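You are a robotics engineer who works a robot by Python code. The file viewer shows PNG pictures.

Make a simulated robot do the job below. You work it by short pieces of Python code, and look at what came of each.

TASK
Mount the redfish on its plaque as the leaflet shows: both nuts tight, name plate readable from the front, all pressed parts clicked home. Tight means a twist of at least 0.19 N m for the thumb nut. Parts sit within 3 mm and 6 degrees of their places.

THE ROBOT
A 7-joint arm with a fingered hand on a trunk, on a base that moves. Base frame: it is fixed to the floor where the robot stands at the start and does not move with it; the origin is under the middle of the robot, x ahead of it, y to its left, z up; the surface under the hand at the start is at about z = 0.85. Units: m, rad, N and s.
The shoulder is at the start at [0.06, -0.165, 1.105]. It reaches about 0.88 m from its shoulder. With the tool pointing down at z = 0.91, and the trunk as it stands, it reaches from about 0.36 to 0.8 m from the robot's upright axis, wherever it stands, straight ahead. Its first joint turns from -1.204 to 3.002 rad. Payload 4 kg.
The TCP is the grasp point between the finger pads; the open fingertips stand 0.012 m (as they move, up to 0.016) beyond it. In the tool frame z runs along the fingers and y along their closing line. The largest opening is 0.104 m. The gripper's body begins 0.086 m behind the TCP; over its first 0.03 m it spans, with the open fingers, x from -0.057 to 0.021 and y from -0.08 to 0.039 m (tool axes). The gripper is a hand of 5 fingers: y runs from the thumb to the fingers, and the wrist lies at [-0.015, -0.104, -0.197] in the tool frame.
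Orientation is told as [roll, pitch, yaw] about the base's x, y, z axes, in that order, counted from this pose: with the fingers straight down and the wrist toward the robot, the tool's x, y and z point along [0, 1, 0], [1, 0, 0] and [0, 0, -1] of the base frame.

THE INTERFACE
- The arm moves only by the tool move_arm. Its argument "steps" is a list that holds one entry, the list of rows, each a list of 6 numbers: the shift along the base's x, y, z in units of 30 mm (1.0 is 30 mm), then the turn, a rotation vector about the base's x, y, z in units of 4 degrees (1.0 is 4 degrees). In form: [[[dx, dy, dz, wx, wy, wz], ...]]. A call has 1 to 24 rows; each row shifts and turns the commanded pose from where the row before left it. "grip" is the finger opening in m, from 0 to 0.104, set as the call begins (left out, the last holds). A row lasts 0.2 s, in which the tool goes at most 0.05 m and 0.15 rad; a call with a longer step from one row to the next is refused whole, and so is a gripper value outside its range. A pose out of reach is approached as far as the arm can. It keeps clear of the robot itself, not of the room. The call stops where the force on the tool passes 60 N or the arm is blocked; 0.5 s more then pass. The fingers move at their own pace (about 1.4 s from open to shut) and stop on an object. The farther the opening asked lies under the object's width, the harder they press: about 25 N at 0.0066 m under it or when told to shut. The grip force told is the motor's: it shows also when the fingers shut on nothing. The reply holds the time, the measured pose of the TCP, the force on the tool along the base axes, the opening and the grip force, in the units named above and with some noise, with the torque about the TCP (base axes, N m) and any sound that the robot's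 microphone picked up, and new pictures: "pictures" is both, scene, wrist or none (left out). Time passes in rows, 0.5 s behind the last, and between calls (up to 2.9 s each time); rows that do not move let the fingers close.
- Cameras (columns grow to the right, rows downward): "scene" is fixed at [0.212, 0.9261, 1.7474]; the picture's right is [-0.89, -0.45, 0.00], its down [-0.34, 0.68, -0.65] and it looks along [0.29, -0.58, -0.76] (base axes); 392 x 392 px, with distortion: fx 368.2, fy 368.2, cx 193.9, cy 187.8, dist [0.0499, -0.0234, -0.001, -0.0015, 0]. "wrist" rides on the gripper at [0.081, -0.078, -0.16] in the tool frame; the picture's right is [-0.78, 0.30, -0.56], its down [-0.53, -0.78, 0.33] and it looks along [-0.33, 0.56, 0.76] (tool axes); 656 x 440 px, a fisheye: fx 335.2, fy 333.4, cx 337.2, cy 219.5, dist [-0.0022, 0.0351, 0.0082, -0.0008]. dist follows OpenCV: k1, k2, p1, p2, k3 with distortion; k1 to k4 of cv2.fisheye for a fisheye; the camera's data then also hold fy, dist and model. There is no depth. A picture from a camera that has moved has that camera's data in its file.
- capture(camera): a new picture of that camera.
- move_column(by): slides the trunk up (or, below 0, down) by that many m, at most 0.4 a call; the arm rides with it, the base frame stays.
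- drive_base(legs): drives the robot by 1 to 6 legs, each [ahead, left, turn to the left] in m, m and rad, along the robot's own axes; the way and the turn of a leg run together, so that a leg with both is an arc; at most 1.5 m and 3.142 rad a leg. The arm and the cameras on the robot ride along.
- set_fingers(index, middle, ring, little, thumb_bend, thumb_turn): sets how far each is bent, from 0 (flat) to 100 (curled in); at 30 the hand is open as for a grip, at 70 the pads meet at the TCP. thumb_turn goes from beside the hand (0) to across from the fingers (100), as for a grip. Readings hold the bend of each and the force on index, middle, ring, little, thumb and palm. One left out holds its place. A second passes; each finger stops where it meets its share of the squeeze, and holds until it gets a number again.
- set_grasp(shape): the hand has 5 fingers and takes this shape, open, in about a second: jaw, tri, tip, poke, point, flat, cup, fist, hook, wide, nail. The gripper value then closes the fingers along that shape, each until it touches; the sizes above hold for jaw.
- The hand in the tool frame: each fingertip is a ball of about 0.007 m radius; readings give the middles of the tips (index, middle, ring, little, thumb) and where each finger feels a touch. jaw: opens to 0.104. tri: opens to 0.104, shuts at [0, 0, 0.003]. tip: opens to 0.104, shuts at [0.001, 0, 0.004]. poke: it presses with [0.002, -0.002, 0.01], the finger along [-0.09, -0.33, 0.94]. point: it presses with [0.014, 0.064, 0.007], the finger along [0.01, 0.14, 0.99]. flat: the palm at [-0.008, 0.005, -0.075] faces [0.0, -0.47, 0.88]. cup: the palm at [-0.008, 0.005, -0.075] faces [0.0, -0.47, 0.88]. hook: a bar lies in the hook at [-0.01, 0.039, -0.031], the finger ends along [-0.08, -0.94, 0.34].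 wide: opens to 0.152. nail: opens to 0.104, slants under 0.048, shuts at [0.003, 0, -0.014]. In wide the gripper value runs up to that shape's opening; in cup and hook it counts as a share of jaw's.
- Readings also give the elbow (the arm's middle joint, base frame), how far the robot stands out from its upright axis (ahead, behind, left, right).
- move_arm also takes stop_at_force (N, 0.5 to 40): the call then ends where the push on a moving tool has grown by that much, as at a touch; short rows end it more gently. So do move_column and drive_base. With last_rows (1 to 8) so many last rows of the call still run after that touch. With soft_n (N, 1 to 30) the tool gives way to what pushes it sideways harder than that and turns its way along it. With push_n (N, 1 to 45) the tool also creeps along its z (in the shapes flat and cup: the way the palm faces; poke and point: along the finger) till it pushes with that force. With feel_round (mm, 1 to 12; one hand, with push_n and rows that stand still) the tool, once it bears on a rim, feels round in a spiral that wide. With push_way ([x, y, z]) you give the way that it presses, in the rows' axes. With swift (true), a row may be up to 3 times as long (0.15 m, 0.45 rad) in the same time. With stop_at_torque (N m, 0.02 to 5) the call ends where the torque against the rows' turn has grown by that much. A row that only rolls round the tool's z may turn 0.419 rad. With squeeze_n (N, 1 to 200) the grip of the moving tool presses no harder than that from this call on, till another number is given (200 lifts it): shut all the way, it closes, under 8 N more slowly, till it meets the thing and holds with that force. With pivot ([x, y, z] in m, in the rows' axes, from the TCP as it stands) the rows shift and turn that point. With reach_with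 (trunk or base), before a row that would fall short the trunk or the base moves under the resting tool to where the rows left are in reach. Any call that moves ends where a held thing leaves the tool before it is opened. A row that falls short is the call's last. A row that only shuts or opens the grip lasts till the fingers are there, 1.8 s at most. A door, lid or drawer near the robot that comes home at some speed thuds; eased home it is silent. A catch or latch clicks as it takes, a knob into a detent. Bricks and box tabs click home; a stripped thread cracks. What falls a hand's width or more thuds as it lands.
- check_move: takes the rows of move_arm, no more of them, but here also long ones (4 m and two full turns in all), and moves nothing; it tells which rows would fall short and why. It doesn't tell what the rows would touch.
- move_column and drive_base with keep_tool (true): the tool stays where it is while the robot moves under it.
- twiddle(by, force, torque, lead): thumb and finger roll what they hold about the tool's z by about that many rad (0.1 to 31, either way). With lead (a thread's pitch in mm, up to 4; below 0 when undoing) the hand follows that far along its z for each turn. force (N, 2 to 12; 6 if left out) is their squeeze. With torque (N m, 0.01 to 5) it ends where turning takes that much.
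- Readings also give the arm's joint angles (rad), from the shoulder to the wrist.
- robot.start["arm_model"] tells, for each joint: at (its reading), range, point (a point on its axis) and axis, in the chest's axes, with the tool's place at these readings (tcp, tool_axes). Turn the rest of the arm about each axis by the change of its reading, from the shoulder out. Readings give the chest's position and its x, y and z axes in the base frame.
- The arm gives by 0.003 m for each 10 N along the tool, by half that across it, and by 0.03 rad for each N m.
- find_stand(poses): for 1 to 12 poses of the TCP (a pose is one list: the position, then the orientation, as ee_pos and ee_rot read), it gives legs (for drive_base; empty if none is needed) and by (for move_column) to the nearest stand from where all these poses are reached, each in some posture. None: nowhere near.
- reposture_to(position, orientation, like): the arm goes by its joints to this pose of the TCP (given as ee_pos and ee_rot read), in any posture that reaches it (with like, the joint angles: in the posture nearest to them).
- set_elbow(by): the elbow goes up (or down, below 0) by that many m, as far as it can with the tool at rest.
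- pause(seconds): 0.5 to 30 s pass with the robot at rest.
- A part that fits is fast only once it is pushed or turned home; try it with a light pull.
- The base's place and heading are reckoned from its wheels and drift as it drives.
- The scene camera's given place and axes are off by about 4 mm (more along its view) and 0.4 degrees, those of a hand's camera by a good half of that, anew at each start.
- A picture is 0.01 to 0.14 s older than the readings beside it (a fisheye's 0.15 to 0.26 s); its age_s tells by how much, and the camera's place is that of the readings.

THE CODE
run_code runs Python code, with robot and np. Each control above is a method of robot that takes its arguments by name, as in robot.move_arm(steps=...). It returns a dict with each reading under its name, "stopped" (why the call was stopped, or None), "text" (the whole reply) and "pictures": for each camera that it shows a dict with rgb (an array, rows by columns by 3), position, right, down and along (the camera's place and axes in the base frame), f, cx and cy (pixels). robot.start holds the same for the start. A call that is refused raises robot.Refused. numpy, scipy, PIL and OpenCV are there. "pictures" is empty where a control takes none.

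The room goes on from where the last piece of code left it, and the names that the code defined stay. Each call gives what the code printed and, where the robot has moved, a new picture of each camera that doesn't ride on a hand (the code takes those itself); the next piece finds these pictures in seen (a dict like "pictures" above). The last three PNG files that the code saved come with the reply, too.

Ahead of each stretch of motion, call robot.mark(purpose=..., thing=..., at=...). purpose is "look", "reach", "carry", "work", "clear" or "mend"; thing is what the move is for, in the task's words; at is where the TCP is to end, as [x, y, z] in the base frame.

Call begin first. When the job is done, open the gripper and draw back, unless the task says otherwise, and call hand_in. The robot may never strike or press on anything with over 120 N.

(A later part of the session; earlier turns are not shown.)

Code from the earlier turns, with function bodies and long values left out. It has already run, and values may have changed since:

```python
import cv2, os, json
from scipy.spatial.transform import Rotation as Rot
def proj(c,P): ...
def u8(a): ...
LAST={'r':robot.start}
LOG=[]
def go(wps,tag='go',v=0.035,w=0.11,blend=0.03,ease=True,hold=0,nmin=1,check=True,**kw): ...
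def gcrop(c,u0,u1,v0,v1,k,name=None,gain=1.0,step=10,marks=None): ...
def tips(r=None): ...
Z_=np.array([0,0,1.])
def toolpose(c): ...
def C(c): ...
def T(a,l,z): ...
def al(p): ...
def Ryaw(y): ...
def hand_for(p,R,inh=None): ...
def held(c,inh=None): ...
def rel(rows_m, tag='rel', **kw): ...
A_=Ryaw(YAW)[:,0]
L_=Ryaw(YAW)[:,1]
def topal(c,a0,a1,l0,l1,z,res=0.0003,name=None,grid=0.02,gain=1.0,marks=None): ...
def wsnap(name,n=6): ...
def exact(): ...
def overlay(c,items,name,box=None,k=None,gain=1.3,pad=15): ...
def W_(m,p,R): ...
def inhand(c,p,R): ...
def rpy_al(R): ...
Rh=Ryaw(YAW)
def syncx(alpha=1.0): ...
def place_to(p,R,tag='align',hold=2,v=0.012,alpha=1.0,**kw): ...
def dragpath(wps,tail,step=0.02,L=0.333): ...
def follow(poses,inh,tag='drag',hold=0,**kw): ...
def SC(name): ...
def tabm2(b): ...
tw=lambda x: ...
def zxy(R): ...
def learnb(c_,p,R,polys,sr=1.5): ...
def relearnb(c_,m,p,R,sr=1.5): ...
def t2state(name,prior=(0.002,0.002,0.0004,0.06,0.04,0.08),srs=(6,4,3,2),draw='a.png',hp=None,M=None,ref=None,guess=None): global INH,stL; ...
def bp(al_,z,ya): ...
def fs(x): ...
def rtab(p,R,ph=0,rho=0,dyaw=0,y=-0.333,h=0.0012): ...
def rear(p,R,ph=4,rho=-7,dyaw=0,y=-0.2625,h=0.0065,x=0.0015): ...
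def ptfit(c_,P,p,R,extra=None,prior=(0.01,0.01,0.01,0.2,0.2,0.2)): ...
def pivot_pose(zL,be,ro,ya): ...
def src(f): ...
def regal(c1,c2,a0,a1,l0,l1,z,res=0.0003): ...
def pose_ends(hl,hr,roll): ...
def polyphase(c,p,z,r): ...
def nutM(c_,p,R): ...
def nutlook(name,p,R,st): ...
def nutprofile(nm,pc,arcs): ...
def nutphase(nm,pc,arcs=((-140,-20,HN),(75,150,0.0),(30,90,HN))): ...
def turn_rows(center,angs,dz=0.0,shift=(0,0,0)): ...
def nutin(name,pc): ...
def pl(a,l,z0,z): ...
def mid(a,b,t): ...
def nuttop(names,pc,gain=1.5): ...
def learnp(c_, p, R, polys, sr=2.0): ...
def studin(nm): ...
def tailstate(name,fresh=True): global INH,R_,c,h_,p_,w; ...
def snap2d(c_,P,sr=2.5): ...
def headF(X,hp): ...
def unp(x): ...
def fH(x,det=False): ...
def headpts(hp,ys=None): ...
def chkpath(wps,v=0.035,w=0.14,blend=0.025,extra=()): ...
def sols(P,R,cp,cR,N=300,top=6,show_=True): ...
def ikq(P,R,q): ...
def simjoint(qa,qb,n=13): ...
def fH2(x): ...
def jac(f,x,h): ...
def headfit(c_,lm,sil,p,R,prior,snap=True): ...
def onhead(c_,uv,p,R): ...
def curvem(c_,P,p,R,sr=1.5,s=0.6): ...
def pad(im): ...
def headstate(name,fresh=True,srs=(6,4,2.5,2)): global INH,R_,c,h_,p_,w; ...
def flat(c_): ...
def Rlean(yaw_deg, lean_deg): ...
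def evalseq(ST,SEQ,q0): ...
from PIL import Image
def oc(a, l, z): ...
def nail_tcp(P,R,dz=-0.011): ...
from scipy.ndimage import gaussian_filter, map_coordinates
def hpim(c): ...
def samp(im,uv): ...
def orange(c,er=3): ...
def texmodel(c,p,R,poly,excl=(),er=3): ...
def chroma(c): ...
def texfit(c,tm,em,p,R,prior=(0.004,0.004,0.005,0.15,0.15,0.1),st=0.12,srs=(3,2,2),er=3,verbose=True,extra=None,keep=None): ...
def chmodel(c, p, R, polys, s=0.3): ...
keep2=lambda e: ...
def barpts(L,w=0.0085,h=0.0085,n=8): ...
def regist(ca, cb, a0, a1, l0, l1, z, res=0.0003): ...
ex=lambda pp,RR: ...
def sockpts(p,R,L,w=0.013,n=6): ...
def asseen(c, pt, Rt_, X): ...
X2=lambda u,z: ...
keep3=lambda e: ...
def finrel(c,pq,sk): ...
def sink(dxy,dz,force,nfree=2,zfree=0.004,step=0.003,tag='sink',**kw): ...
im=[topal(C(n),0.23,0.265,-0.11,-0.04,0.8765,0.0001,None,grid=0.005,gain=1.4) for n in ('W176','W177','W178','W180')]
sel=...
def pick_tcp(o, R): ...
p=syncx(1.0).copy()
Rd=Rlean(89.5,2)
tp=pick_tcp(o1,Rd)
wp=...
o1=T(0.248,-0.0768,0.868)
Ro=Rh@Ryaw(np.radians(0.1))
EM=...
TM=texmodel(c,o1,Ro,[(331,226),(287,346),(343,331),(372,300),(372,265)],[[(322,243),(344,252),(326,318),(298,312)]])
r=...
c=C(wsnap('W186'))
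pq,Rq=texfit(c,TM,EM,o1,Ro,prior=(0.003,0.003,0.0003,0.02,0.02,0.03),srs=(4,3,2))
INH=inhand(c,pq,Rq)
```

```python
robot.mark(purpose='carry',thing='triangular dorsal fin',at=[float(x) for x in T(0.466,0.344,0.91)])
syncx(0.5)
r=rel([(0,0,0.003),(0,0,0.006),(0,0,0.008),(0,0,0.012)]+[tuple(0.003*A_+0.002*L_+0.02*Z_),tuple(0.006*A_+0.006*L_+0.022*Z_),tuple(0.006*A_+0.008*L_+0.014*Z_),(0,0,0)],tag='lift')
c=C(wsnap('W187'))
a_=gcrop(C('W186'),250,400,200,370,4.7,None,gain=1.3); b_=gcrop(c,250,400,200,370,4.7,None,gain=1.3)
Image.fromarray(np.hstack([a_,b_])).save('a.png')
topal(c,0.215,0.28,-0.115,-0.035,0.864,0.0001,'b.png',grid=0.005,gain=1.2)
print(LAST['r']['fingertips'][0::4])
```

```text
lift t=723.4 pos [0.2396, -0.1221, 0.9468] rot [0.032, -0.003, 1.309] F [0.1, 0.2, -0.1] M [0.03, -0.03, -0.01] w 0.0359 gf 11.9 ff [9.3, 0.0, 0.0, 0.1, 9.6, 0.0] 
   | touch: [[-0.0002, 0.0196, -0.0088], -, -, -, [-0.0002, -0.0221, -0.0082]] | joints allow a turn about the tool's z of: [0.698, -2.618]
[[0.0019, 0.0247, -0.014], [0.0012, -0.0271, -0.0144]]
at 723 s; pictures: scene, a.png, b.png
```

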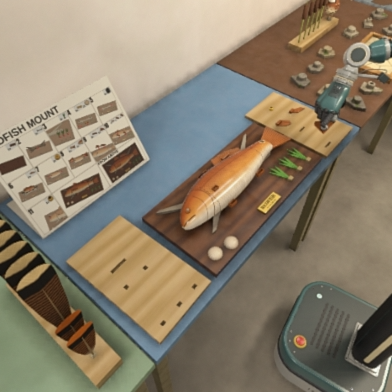

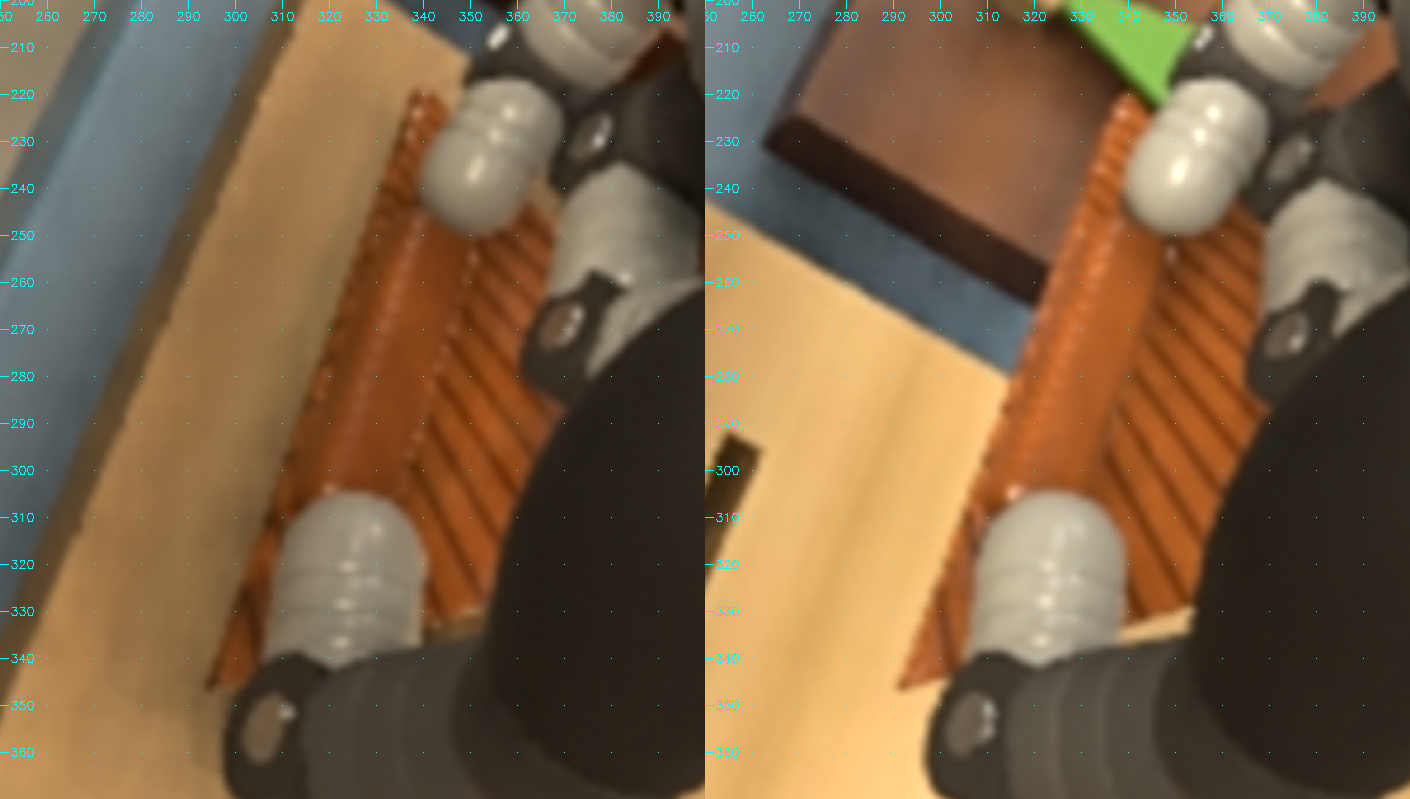

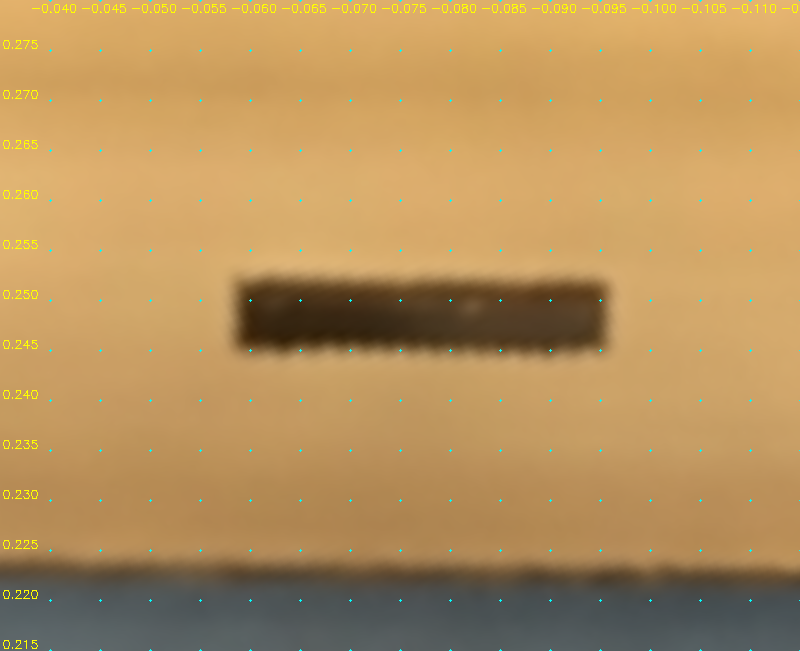

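```python
c=C('W187')
keepd1=lambda e:(e[:,1]>278)|((e[:,0]>335)&(e[:,1]>250))
# add the far-right edge as seen in the hand
pq,Rq=texfit(c,TM,EM,*held(c),keep=lambda e:keepd1(e)&~((e[:,0]>302)&(e[:,0]<341)&(e[:,1]>335))&(e[:,0]<356),prior=(0.002,0.002,0.003,0.05,0.1,0.03),srs=(4,3,2)); print((inhand(c,pq,Rq)[0]*1e3).round(1),rpy_al(Rq),al(pq))
overlay(c,[W_(EM,pq,Rq),barpts(0.04,w=0.01)@Rq.T+pq],'a.png')
ims=[topal(C(n),0.44,0.485,0.31,0.385,0.909,0.0001,None,grid=0.005,gain=1.5) for n in ('W181','W182')]
Image.fromarray(np.vstack(ims)).save('b.png')
```

```text
tex [ 0.9  0.2 -2.7] [ 1.9 -4.9 -0.3] sd [0.4 0.3 0.8] [0.7 0.7 0.4] edges 11/29 med 0.16 p90 0.38 corr 0.87 n 789
[ 2.4 -0.3  0.8] [ 1.6 -3.4  0.1] [ 0.2623 -0.0588  0.9482]
at 723 s; pictures: a.png, b.png
```

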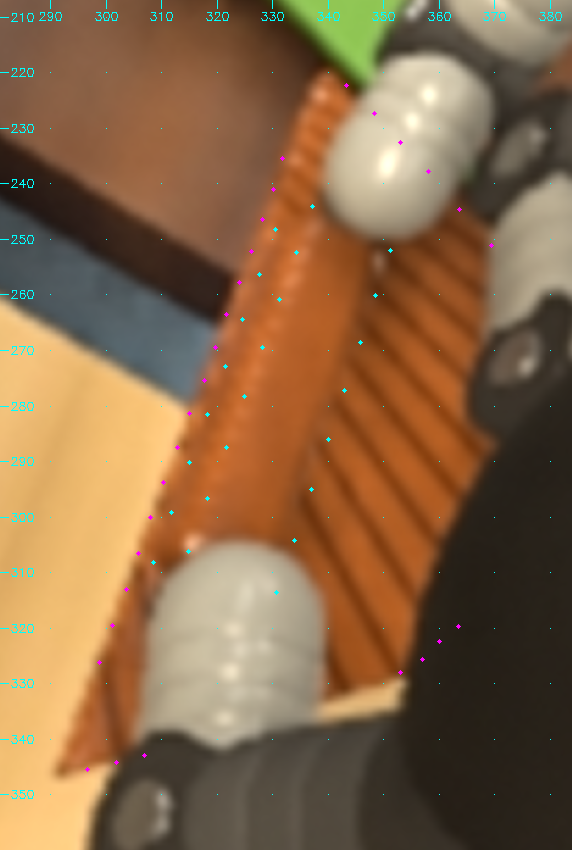

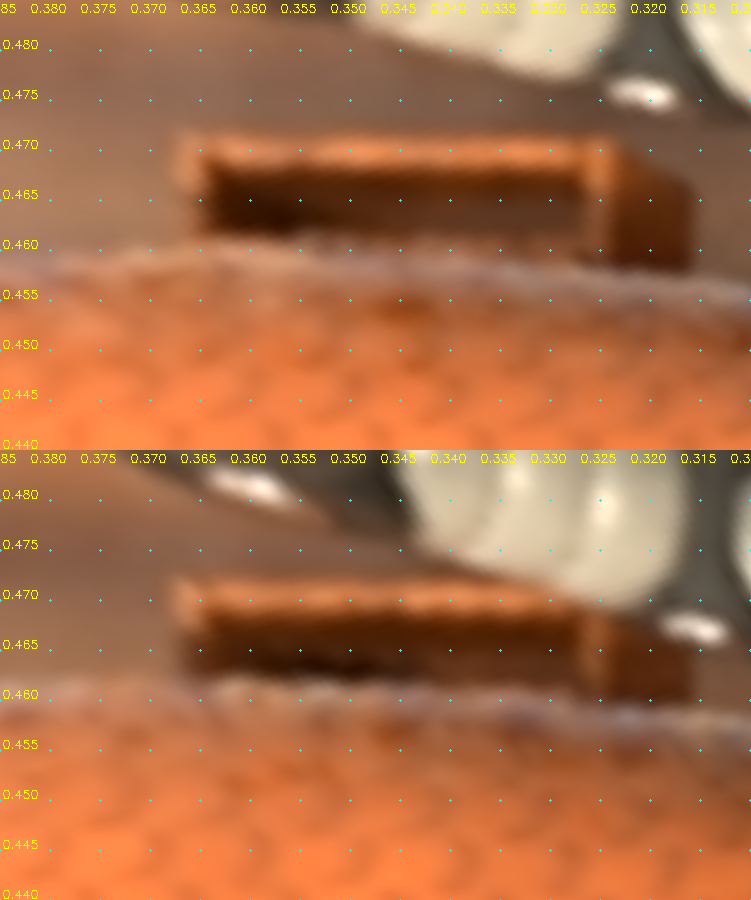

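```python
ims=[]
for n in ('W186','W187'):
    c=C(n); p_,R_=held(c,inhand(C('W186'),*held(C('W186'))))
    ys=np.arange(0.04,-0.05,-0.0001); xs=np.arange(0.035,-0.018,-0.0001); X,Y=np.meshgrid(xs,ys,indexing='ij')
    uv=proj(c,np.stack([X,Y,0*X+0.0],-1)@R_.T+p_).astype(np.float32)
    im=u8(1.4*cv2.remap(c['rgb'].astype(np.float32),uv[...,0],uv[...,1],cv2.INTER_CUBIC)).copy()
    for gx in range(-15,35,5):
        r_=int((0.035-gx/1000)/0.0001); cv2.putText(im,str(gx),(2,r_),0,0.4,(0,255,255),1)
        for gy in range(-45,40,5): cv2.drawMarker(im,(int((0.04-gy/1000)/0.0001),r_),(0,255,255),cv2.MARKER_CROSS,3,1)
    ims.append(im)
    prof=c['rgb'][...,0].astype(np.float32); v=cv2.remap(prof,uv[...,0],uv[...,1],cv2.INTER_CUBIC)[:,300:480].mean(1); print(n,[(int(round(x*1e4))/10,int(a)) for x,a in zip(xs[200:520:5],v[200:520:5])])
Image.fromarray(np.vstack(ims)).save('a.png')
```

```text
W186 [(15.0, 104), (14.5, 102), (14.0, 101), (13.5, 100), (13.0, 99), (12.5, 99), (12.0, 97), (11.5, 95), (11.0, 94), (10.5, 92), (10.0, 94), (9.5, 99), (9.0, 103), (8.5, 103), (8.0, 101), (7.5, 101), (7.0, 101), (6.5, 101), (6.0, 101), (5.5, 101), (5.0, 101), (4.5, 101), (4.0, 102), (3.5, 102), (3.0, 102), (2.5, 101), (2.0, 101), (1.5, 103), (1.0, 106), (0.5, 109), (0.0, 111), (-0.5, 110), (-1.0, 105), (-1.5, 100), (-2.0, 94), (-2.5, 89), (-3.0, 85), (-3.5, 82), (-4.0, 82), (-4.5, 84), (-5.0, 87), (-5.5, 86), (-6.0, 83), (-6.5, 83), (-7.0, 90), (-7.5, 98), (-8.0, 102), (-8.5, 102), (-9.0, 103), (-9.5, 103), (-10.0, 104), (-10.5, 106), (-11.0, 108), (-11.5, 111), (-12.0, 113), (-12.5, 114), (-13.0, 116), (-13.5, 116), (-14.0, 117), (-14.5, 117), (-15.0, 117), (-15.5, 117), (-16.0, 116), (-16.5, 116)]
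W187 [(15.0, 124), (14.5, 124), (14.0, 123), (13.5, 121), (13.0, 119), (12.5, 118), (12.0, 118), (11.5, 118), (11.0, 118), (10.5, 118), (10.0, 117), (9.5, 116), (9.0, 115), (8.5, 113), (8.0, 111), (7.5, 112), (7.0, 114), (6.5, 117), (6.0, 122), (5.5, 127), (5.0, 131), (4.5, 133), (4.0, 133), (3.5, 134), (3.0, 134), (2.5, 135), (2.0, 136), (1.5, 137), (1.0, 138), (0.5, 140), (0.0, 142), (-0.5, 145), (-1.0, 149), (-1.5, 153), (-2.0, 156), (-2.5, 157), (-3.0, 153), (-3.5, 147), (-4.0, 141), (-4.5, 135), (-5.0, 132), (-5.5, 133), (-6.0, 137), (-6.5, 136), (-7.0, 128), (-7.5, 115), (-8.0, 103), (-8.5, 95), (-9.0, 91), (-9.5, 89), (-10.0, 87), (-10.5, 86), (-11.0, 86), (-11.5, 85), (-12.0, 84), (-12.5, 83), (-13.0, 83), (-13.5, 83), (-14.0, 83), (-14.5, 83), (-15.0, 83), (-15.5, 84), (-16.0, 84), (-16.5, 84)]
at 723 s; pictures: a.png
```

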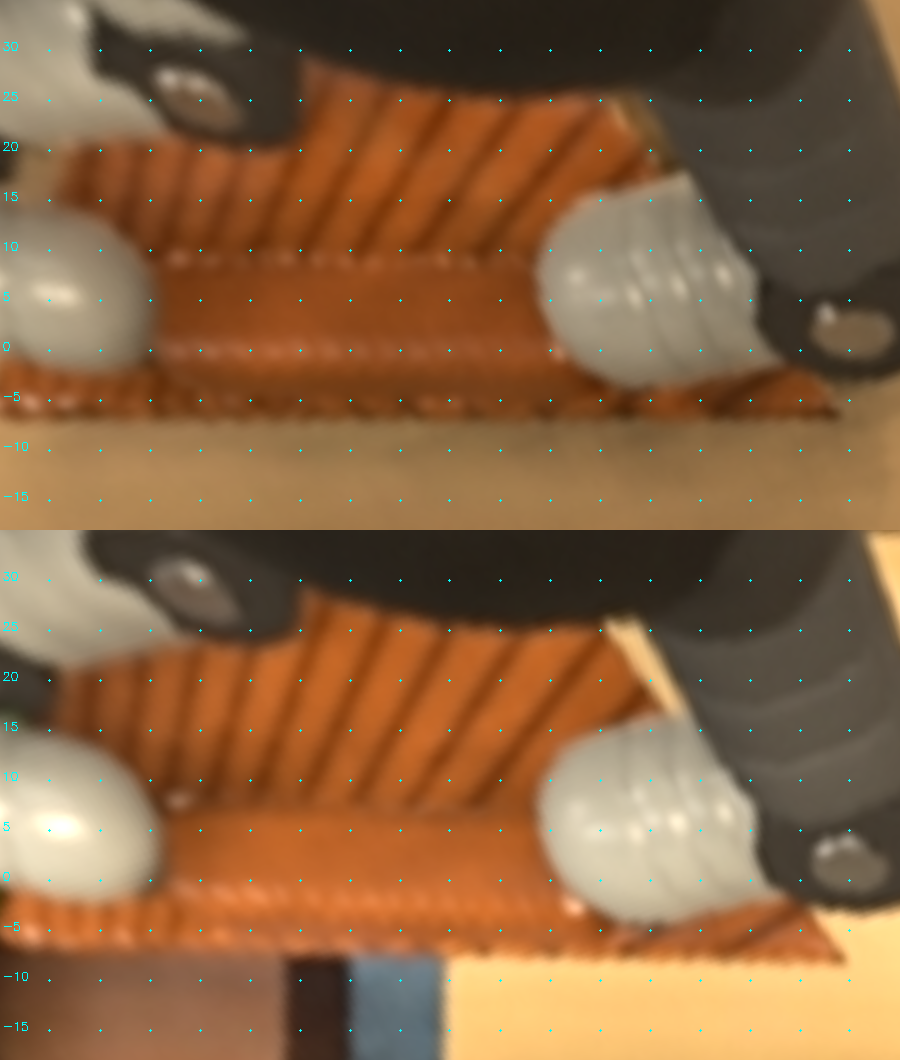

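```python
def barlines(c,p,R,L,x0s,half=0.0016):
    # far silhouette (dark side) and near highlight of the bar, as uv at three stations
    out=[]; g=gaussian_filter(c['rgb'].astype(np.float32)[...,2]+c['rgb'].astype(np.float32)[...,1]*0.5,0.5)
    for y in (-0.3*L*0.8,0.3*L):
        xs=np.arange(x0s-half,x0s+half,0.0001); ys=y+np.linspace(-0.2,0.2,15)*L
        X,Y=np.meshgrid(xs,ys,indexing='ij'); v=samp(g,proj(c,np.stack([X,Y,0*X+0.008],-1).reshape(-1,3)@R.T+p)).reshape(X.shape).mean(1)
        v=v-np.linspace(v[0],v[-1],len(v)); out.append((y,xs[v.argmax()],proj(c,p+R@np.array([xs[v.argmax()],y,0.008]))))
    return out
c=C('W186'); p6,R6=held(c); hl=barlines(c,p6,R6,0.04,-0.004); print([(round(a,4),round(b,4)) for a,b,_ in hl])
HLX=np.mean([b for a,b,_ in hl])
def finfit(c,p,R,L,keep,prior=(0.002,0.002,0.003,0.05,0.2,0.03),n=2,**kw):
    for it in range(n):
        hl=barlines(c,p,R,L,HLX,half=0.002); uv=np.array([h[2] for h in hl]); t=uv[1]-uv[0]; nr=np.array([-t[1],t[0]])/np.linalg.norm(t)
        ex=lambda pp,RR:[(proj(c,pp+RR@np.array([HLX,h[0],0.008]))-h[2])@nr/0.25 for h in hl]
        p,R=texfit(c,TM,EM,p,R,keep=keep,prior=prior,extra=ex,verbose=(it==n-1),**kw)
    print('  inhand',(inhand(c,p,R)[0]*1e3).round(1),'rpy',rpy_al(R),'at',al(p)); return p,R
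c=C('W187'); kd1=lambda e:keepd1(e)&~((e[:,0]>302)&(e[:,0]<341)&(e[:,1]>335))&(e[:,0]<356)
pq,Rq=finfit(c,pq,Rq,0.04,kd1,n=3)
overlay(c,[W_(EM,pq,Rq),barpts(0.04,w=0.01)@Rq.T+pq],'a.png')
INH=inhand(c,pq,Rq); sk=T(0.465,0.3455,0.909); Rs=Rh@Ryaw(np.radians(-0.6))
pt,Rt_=hand_for(sk+T(0.012,0,0.003+0.028),Rs); print(al(pt),Rot.from_matrix(Rt_@Rlean(90,0).T).as_rotvec()@Rh*57.3)
overlay(c,[asseen(c,pt,Rt_,sockpts(sk,Rs,0.043))],'b.png',box=(240,380,210,370))
```

```text
[(-0.0096, np.float64(-0.004)), (0.012, np.float64(-0.004))]
  tex [ 0. -0.  0.] [-0.  0.  0.] sd [0.2 0.2 0.6] [0.5 0.6 0.3] edges 11/29 med 0.10 p90 0.30 corr 0.89 n 726
  inhand [0.7 0.5 3.8] rpy [ 3.6 -7.4 -0. ] at [ 0.2639 -0.058   0.9451]
[0.4783 0.3452 0.9437] [-3.4755  9.3308 -1.7163]
at 723 s; pictures: a.png, b.png
```

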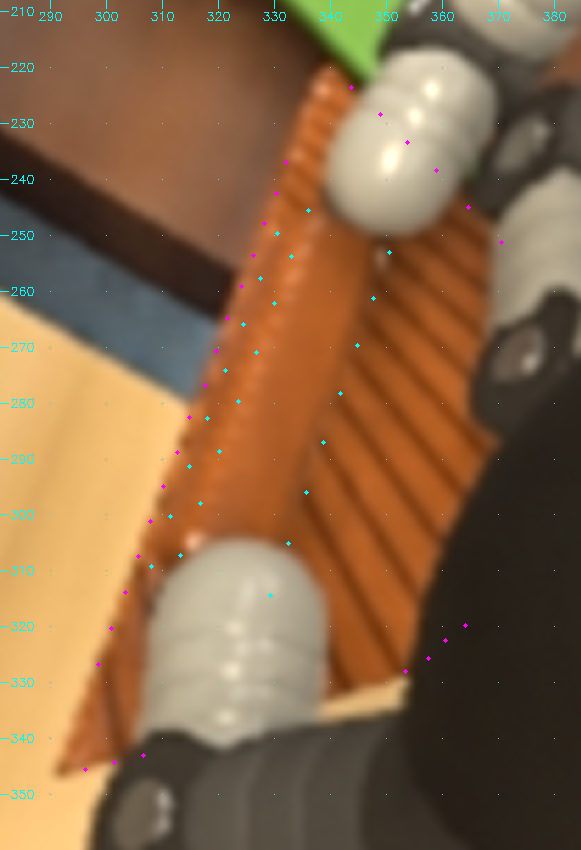

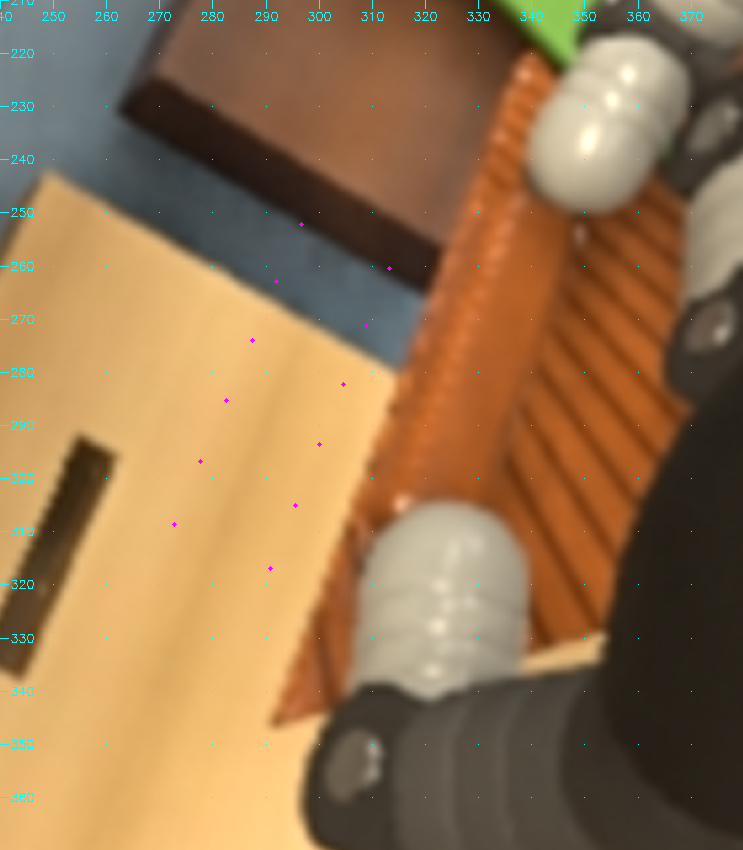

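```python
def tipmid(c): f=np.array(c['r']['fingertips']); return (f[0]+f[4])/2
YREF=inhand(C('W186'),p6,R6)[0][1]-tipmid(C('W186'))[1]
def finfit(c,p,R,L,keep,prior=(0.002,0.002,0.003,0.04,0.2,0.03),n=2,sy=0.0001,**kw):
    tp_,tR_=toolpose(c); y0=tipmid(c)[1]+YREF
    for it in range(n):
        hl=barlines(c,p,R,L,HLX,half=0.002); uv=np.array([h[2] for h in hl]); t=uv[1]-uv[0]; nr=np.array([-t[1],t[0]])/np.linalg.norm(t)
        ex=lambda pp,RR:[(proj(c,pp+RR@np.array([HLX,h[0],0.008]))-h[2])@nr/0.25 for h in hl]+[((tR_.T@(pp-tp_))[1]-y0)/sy]
        p,R=texfit(c,TM,EM,p,R,keep=keep,prior=prior,extra=ex,verbose=(it==n-1),**kw)
    print('  inhand',(inhand(c,p,R)[0]*1e3).round(1),'rpy',rpy_al(R),'at',al(p)); return p,R
pq,Rq=finfit(c,pq,Rq,0.04,kd1,n=3); INH=inhand(c,pq,Rq)
pt,Rt_=hand_for(sk+T(0.012,0,0.003+0.029),Rs); print(al(pt),Rot.from_matrix(Rt_@Rlean(90,0).T).as_rotvec()@Rh*57.3)
syncx(0.5)
wp=[(T(0.33,0.03,0.975),None),(T(0.46,0.26,0.975),Rt_),(pt+[0,0,0.018],Rt_),(pt,Rt_)]
print(chkpath(wp,v=0.03))
go(wp,tag='carry d1',v=0.03,w=0.08,hold=2,blend=0.025)
c=C(wsnap('W188'))
pq,Rq=finfit(c,*held(c),0.04,lambda e:kd1(e)&~((e[:,0]<322)&(e[:,1]<335)&(e[:,0]<0)),n=2)
overlay(c,[W_(EM,pq,Rq),sockpts(sk,Rs,0.043),barpts(0.04,w=0.01)@Rq.T+pq],'a.png',box=(240,390,200,370))
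topal(c,0.44,0.49,0.305,0.39,0.909,0.0001,'b.png',grid=0.005,gain=1.5)
```

```text
tex [-0. -0.  0.] [-0.   0.1  0. ] sd [0.2 0.1 0.3] [0.6 0.5 0.2] edges 11/29 med 0.20 p90 0.30 corr 0.89 n 749
  inhand [ 1.7 -0.2  1.9] rpy [ 2.2 -6.1 -0.2] at [ 0.263  -0.0587  0.9471]
[0.479  0.3457 0.9427] [-2.0281  8.0905 -1.4343]
(18, 'every row is in reach')
carry d1 t=727.5 pos [0.5504, 0.2145, 0.9423] rot [0.137, 0.041, 1.299] F [0.5, 0.5, 0.0] M [-0.02, -0.02, 0.0] w 0.0355 gf 11.8 ff [10.5, 0.0, 0.0, 0.0, 10.8, 0.0] 
   | mean force: [0.41, -0.14, -0.28] | touch: [[-0.0028, 0.0212, -0.008], -, -, -, [-0.0012, -0.0209, -0.0069]] | joints allow a turn about the tool's z of: [2.793, -0.524]
   err [ 0.6 -1.5 -0.4] [-0.28 -0.15  0.09]
  tex [ 0.  -0.   0.1] [-0.9 -0.3 -0.5] sd [0.2 0.1 0.4] [0.5 0.6 0.3] edges 9/29 med 0.25 p90 0.49 corr 0.90 n 678
  inhand [ 4.  -0.1 -1.4] rpy [-5.8  0.1 -3.5] at [0.4788 0.3443 0.9455]
at 728 s; pictures: scene, a.png, b.png
```

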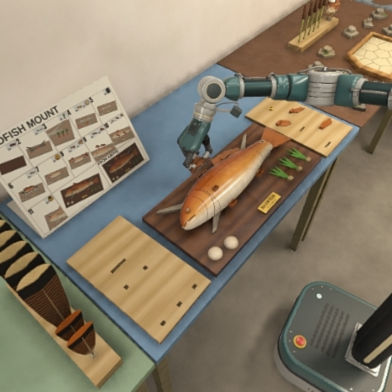

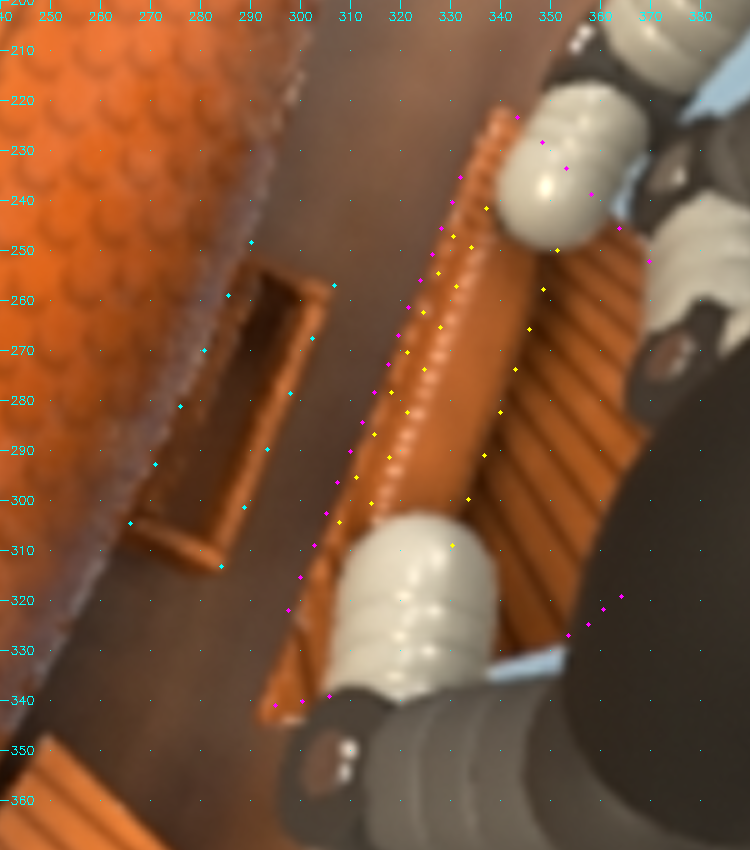

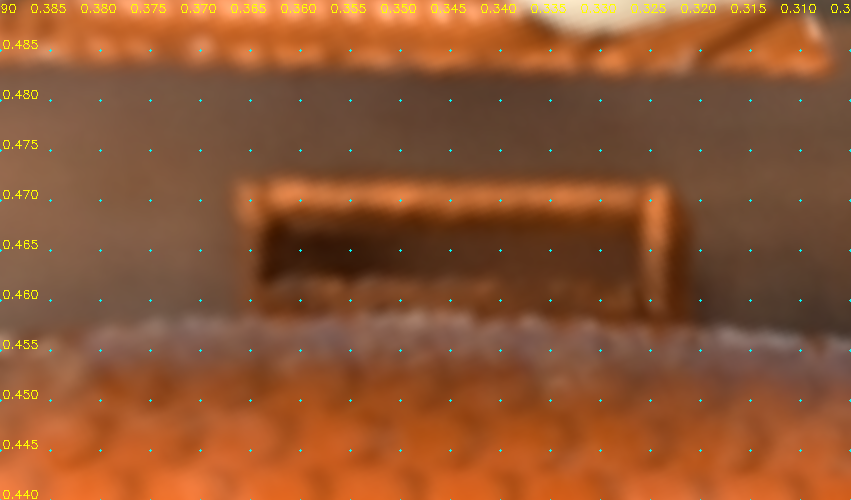

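```python
_chroma0=chroma
MODE={'m':'tray'}
def chroma(c):
    if MODE['m']=='tray': return _chroma0(c)
    g=c['rgb'].astype(np.float32); q=gaussian_filter(128-0.7*(g[...,0]-g[...,2]),0.4); d=dict(c); d['rgb']=np.stack([q,q,q],-1); return d
MODE['m']='plaque'
c=C('W188'); kk=lambda e:(e[:,1]>232)&~((e[:,0]>299)&(e[:,0]<341)&(e[:,1]>335))&(e[:,0]<356)&~((e[:,0]>338)&(e[:,1]<250))
pq,Rq=finfit(c,*held(c),0.04,kk,n=3)
overlay(c,[W_(EM,pq,Rq),barpts(0.04,w=0.01)@Rq.T+pq],'a.png',box=(270,380,205,360))
print(LAST['r']['fingertips'][0::4])
```

```text
tex [ 0. -0. -0.] [-0. -0.  0.] sd [0.1 0.1 0.3] [0.6 0.6 0.2] edges 17/29 med 0.20 p90 0.34 corr 0.91 n 619
  inhand [ 2.2 -0.   1. ] rpy [-2.6 -2.5 -1.7] at [0.4802 0.3442 0.9428]
[[0.0011, 0.0253, -0.0133], [0.0023, -0.0273, -0.0148]]
at 728 s; pictures: a.png
```

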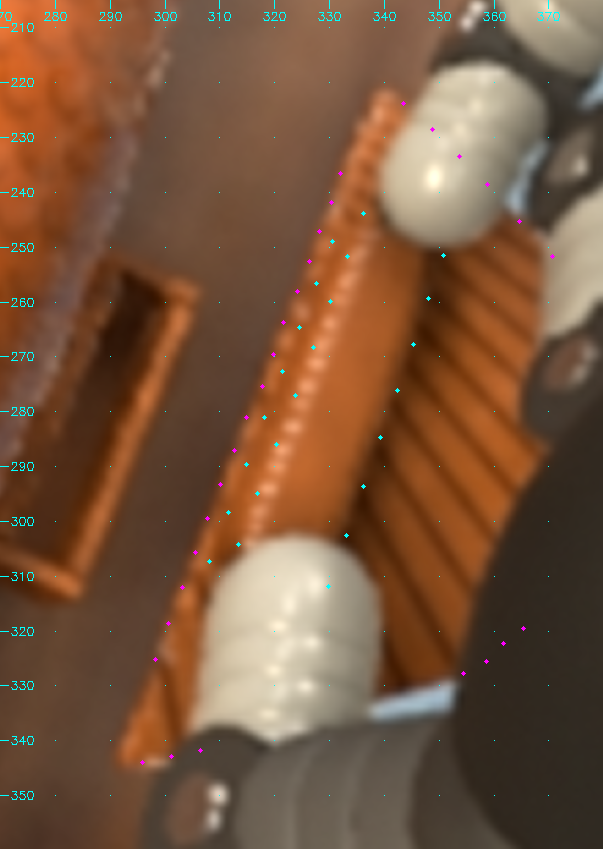

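```python
def planeview(c,p_,R_,x0,x1,y0,y1,z=0,res=0.0001,gain=1.4):
    ys=np.arange(y1,y0,-res); xs=np.arange(x1,x0,-res); X,Y=np.meshgrid(xs,ys,indexing='ij')
    uv=proj(c,np.stack([X,Y,0*X+z],-1)@R_.T+p_).astype(np.float32)
    im=u8(gain*cv2.remap(c['rgb'].astype(np.float32),uv[...,0],uv[...,1],cv2.INTER_CUBIC)).copy()
    for gx in range(int(np.ceil(x0*200))*5,int(x1*1000),5):
        r_=int(round((x1-gx/1000)/res)); cv2.putText(im,str(gx),(2,r_),0,0.4,(0,255,255),1)
        for gy in range(int(np.ceil(y0*200))*5,int(y1*1000),5): cv2.drawMarker(im,(int(round((y1-gy/1000)/res)),r_),(0,255,255),cv2.MARKER_CROSS,3,1)
    for gy in range(int(np.ceil(y0*200))*5,int(y1*1000),5): cv2.putText(im,str(gy),(int(round((y1-gy/1000)/res))-8,12),0,0.4,(0,255,255),1)
    return im
i6=inhand(C('W186'),p6,R6)
ims=[planeview(C(n),*held(C(n),i6),-0.012,0.028,-0.05,0.05) for n in ('W186','W187','W188')]
Image.fromarray(np.vstack(ims)).save('a.png')
```

```text
at 728 s; pictures: a.png
```

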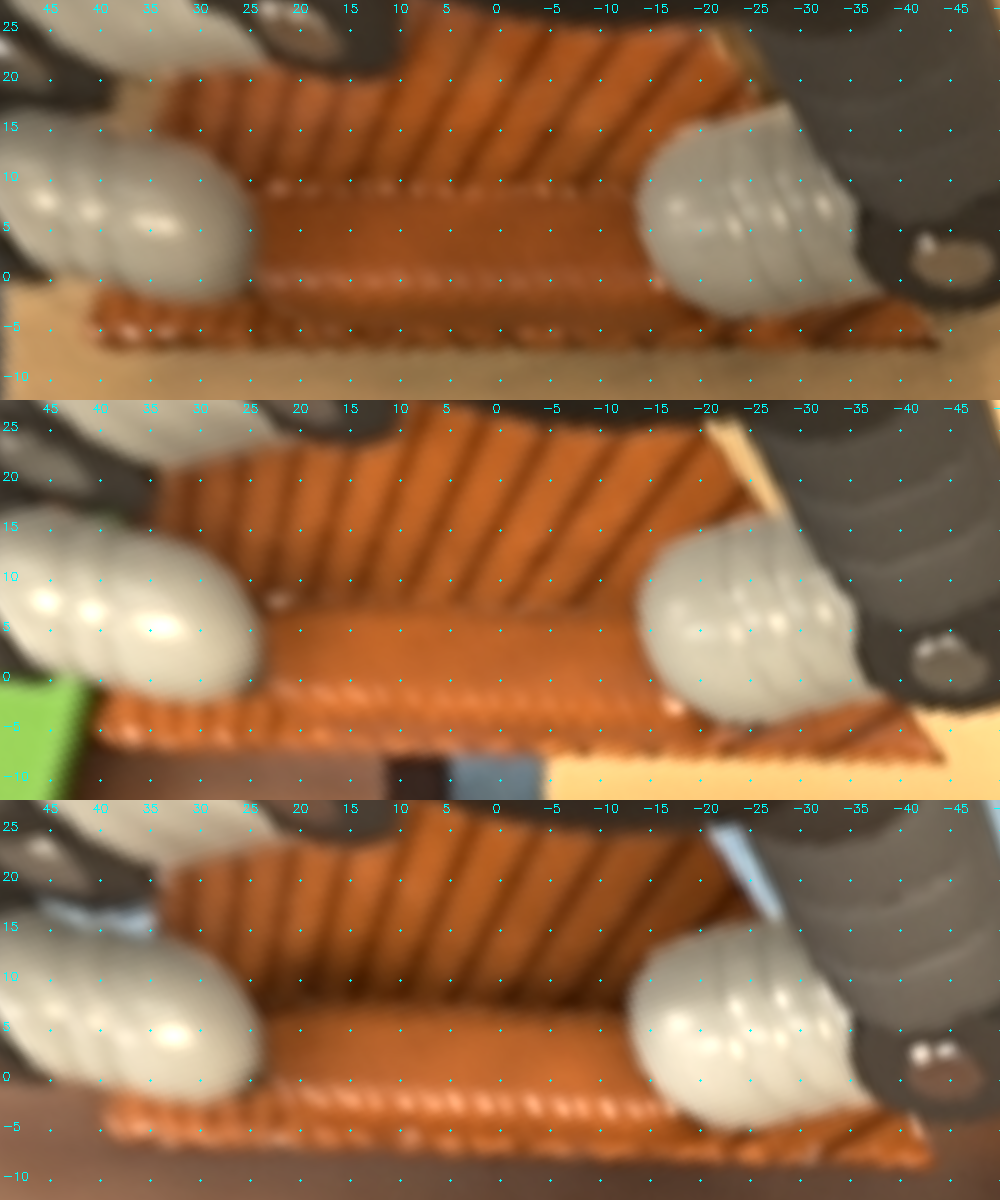

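```python
c=C('W188'); Rq=Rh@Rot.from_euler('xyz',[-1.2,-2.5,-1.6],degrees=True).as_matrix(); INH=inhand(c,pq,Rq)
sk=T(0.4655,0.3448,0.909); Rs=Rh@Ryaw(np.radians(-0.5))
place_to(sk+[0,0,0.003+0.018],Rs,alpha=0.9)
c4=C(wsnap('W189'))
pq,Rq=finfit(c4,*held(c4),0.04,kk,n=1,prior=(0.002,0.002,0.001,0.01,0.05,0.03))
overlay(c4,[W_(EM,pq,Rq),sockpts(sk,Rs,0.043)],'a.png',box=(250,380,205,360))
ims=[topal(c_,0.44,0.49,0.305,0.39,0.909,0.0001,None,grid=0.005,gain=1.5) for c_ in (c,c4)]
Image.fromarray(np.vstack(ims)).save('b.png')
for bx in ((0.368,0.395,0.375,0.41,0.952),(0.39,0.43,0.32,0.37,0.946),(0.45,0.475,0.20,0.27,0.911)): print(regist(c,c4,*bx,res=0.0002))
```

```text
align t=728.6 pos [0.5405, 0.2192, 0.9288] rot [0.183, 0.017, 1.319] F [0.3, 0.5, 0.6] M [0.02, -0.04, 0.01] w 0.0355 gf 12.2 ff [10.5, 0.0, 0.0, 0.0, 10.8, 0.0] 
   | mean force: [0.02, 0.08, -0.06] | touch: [[-0.0017, 0.0209, -0.0086], -, -, -, [-0.0008, -0.0209, -0.007]] | joints allow a turn about the tool's z of: [2.793, -0.524]
   err [ 1.7  1.3 -1.8] [0.2  0.12 0.12]
  tex [-0.   0.  -0.1] [-0.5 -0.2  0.2] sd [0.1 0.1 0.3] [0.4 0.4 0.2] edges 17/29 med 0.23 p90 0.77 corr 0.91 n 576
  inhand [ 2.3 -0.   1.1] rpy [-0.4  0.1 -0.3] at [0.4686 0.346  0.9298]
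(array([-0.0007,  0.0013]), 0.9572436809539795)
(array([-0.0007,  0.0012]), 0.9888573884963989)
(array([-0.0006,  0.0009]), 0.09931518882513046)
at 729 s; pictures: scene, a.png, b.png
```

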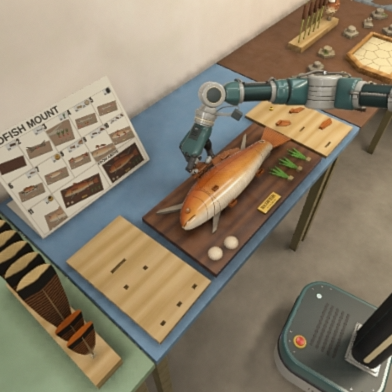

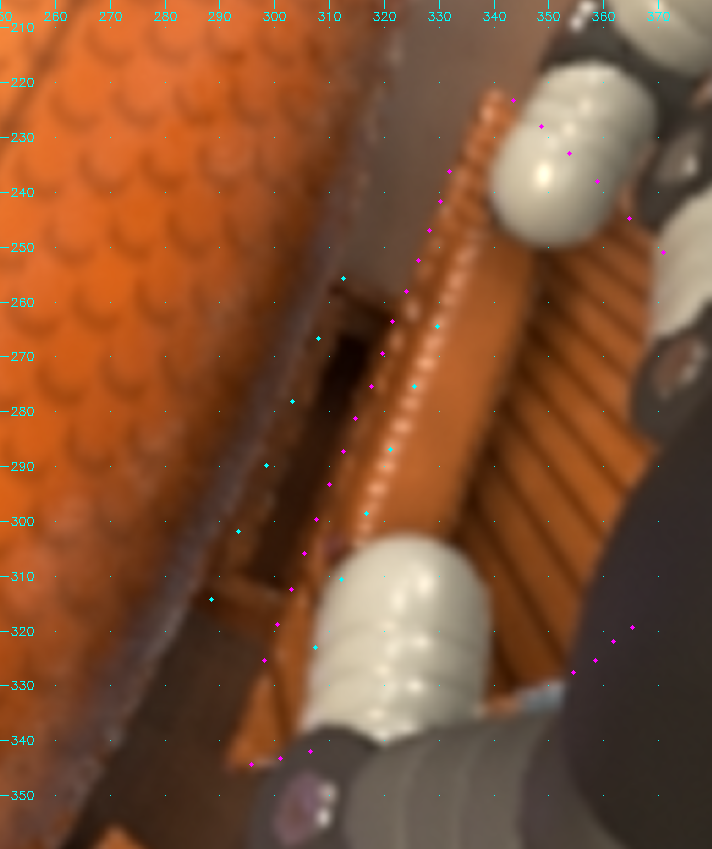

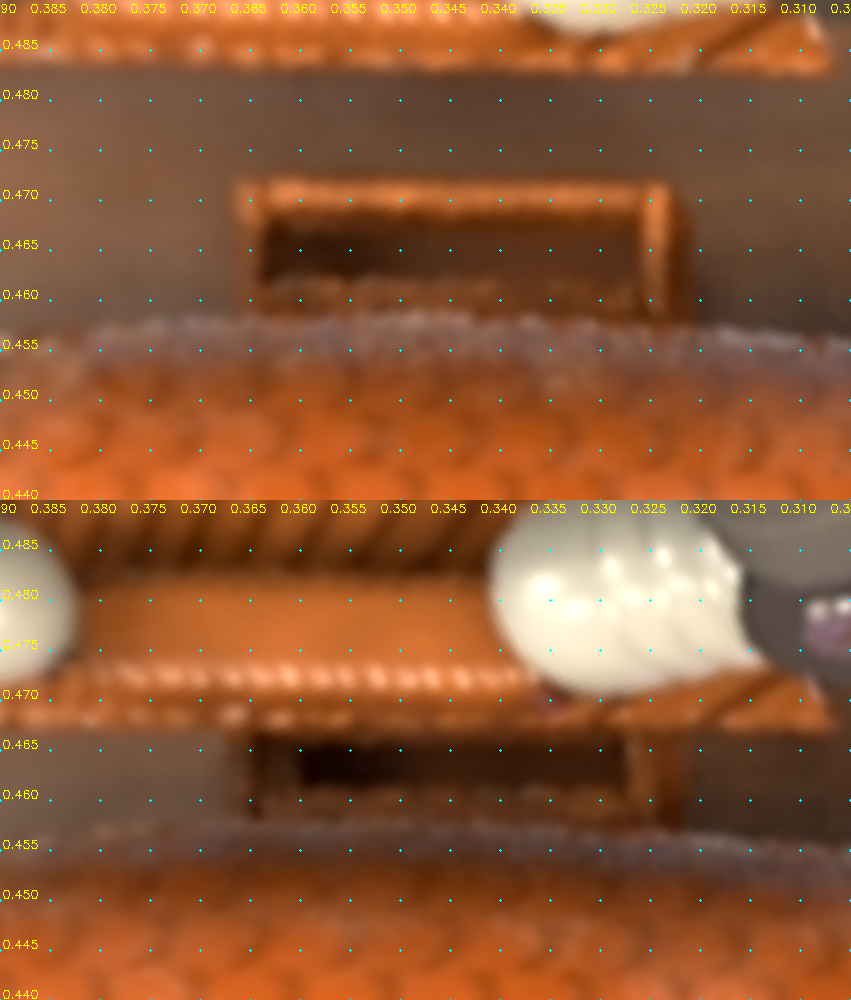

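```python
sk=T(0.4648,0.346,0.909)
robot.mark(purpose='work',thing='triangular dorsal fin',at=[float(x) for x in sk+[0,0,0.003]])
r=sink((-0.0034,-0.0003),0.024,4,nfree=2,zfree=0.003)
c5=C(wsnap('W190'))
pq,Rq=finfit(c5,*held(c5),0.04,kk,n=2,prior=(0.002,0.002,0.003,0.02,0.1,0.03),sy=0.001)
overlay(c5,[W_(EM,pq,Rq),sockpts(sk,Rs,0.043)],'a.png',box=(250,380,205,360))
for bx in ((0.368,0.395,0.375,0.41,0.952),(0.39,0.43,0.32,0.37,0.946)): print(regist(c4,c5,*bx,res=0.0002))
```

```text
sink t=730.9 pos [0.5371, 0.2195, 0.9117] rot [0.182, 0.016, 1.321] F [-2.3, -0.7, -1.2] M [0.11, 0.03, 0.02] w 0.036 gf 12.4 ff [11.2, 0.1, 0.1, 0.1, 11.5, 0.1] STOP:stopped in row 9: the force on the tool changed by as much as was asked; the commanded pose now lies on the row's line, as far along as the tool got
   | touch: [[-0.0027, 0.0209, -0.0088], -, -, -, [-0.0015, -0.0213, -0.0068]] | joints allow a turn about the tool's z of: [2.793, -0.524] | heard: snap | stopped in row 9: the force on the tool changed by as much as was asked; the commanded pose now lies on the row's line, as far along as the tool got
  tex [ 0.3  0.4 -1. ] [0.9 0.1 0.3] sd [0.3 0.3 0.9] [0.6 0.7 0.3] edges 7/29 med 0.46 p90 1.26 corr 0.95 n 565
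  inhand [1.2 0.7 3.4] rpy [2.3 0.7 0.2] at [0.4664 0.3458 0.9101]
(array([ 0.0006, -0.0006]), 0.9543672204017639)
(array([ 0.0005, -0.0005]), 0.9817796349525452)
at 731 s; pictures: scene, a.png
```

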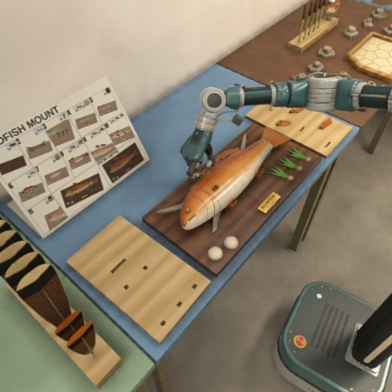

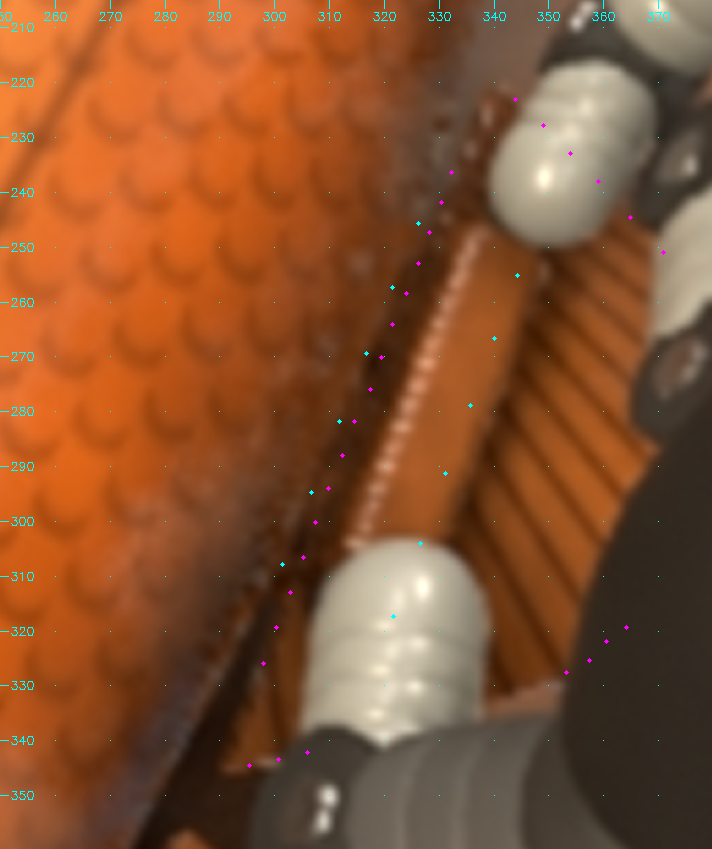

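```python
r=rel([(0,0,-0.0015)]*5,tag='press',stop_at_force=9)
r=rel([(0,0,0.0012)]*4,tag='pull',stop_at_force=3)
c6=C(wsnap('W191'))
pq2,Rq2=finfit(c6,pq,Rq,0.04,kk,n=1,prior=(0.002,0.002,0.003,0.02,0.05,0.03),sy=0.01)
ims=[topal(c_,0.44,0.50,0.29,0.40,0.911,0.00012,None,grid=0.005,gain=1.5) for c_ in (c5,c6)]
Image.fromarray(np.vstack(ims)).save('b.png')
for bx in ((0.368,0.395,0.375,0.41,0.952),(0.39,0.43,0.32,0.37,0.946),(0.473,0.492,0.33,0.36,0.911)): print(regist(c5,c6,*bx,res=0.0002))
```

```text
press t=732.6 pos [0.537, 0.2196, 0.9113] rot [0.181, 0.01, 1.319] F [1.2, -0.8, 0.5] M [0.05, 0.0, 0.0] w 0.0363 gf 12.4 ff [11.7, 0.0, 0.0, 0.2, 12.0, 0.0] STOP:stopped in row 5: the force on the tool changed by as much as was asked; the commanded pose now lies on the row's line, as far along as the tool got
   | touch: [[-0.001, 0.0213, -0.0092], -, -, -, [-0.0008, -0.021, -0.0084]] | joints allow a turn about the tool's z of: [2.793, -0.524] | stopped in row 5: the force on the tool changed by as much as was asked; the commanded pose now lies on the row's line, as far along as the tool got
pull t=733.8 pos [0.5369, 0.2196, 0.9116] rot [0.186, 0.017, 1.319] F [2.4, -1.4, -0.9] M [0.05, 0.0, 0.01] w 0.0359 gf 12.4 ff [11.2, 0.1, 0.0, 0.0, 10.7, 0.0] STOP:stopped in row 3: the force on the tool changed by as much as was asked; the commanded pose now lies on the row's line, as far along as the tool got
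   | touch: [[-0.0013, 0.0201, -0.0089], -, -, -, [-0.002, -0.0208, -0.0065]] | joints allow a turn about the tool's z of: [2.793, -0.524] | stopped in row 3: the force on the tool changed by as much as was asked; the commanded pose now lies on the row's line, as far along as the tool got
  tex [ 0.5  1.6 -2.7] [0.6 0.7 0.1] sd [0.3 0.4 1. ] [0.7 0.7 0.3] edges 7/29 med 0.82 p90 1.36 corr 0.96 n 493
  inhand [0.  1.9 5.4] rpy [2.9 1.4 0.3] at [0.4669 0.3475 0.9075]
(array([0.0001, 0.0002]), 0.9742250442504883)
(array([0.0001, 0.0003]), 0.9874511361122131)
(array([-0.    ,  0.0002]), 0.984639048576355)
at 734 s; pictures: scene, b.png
```

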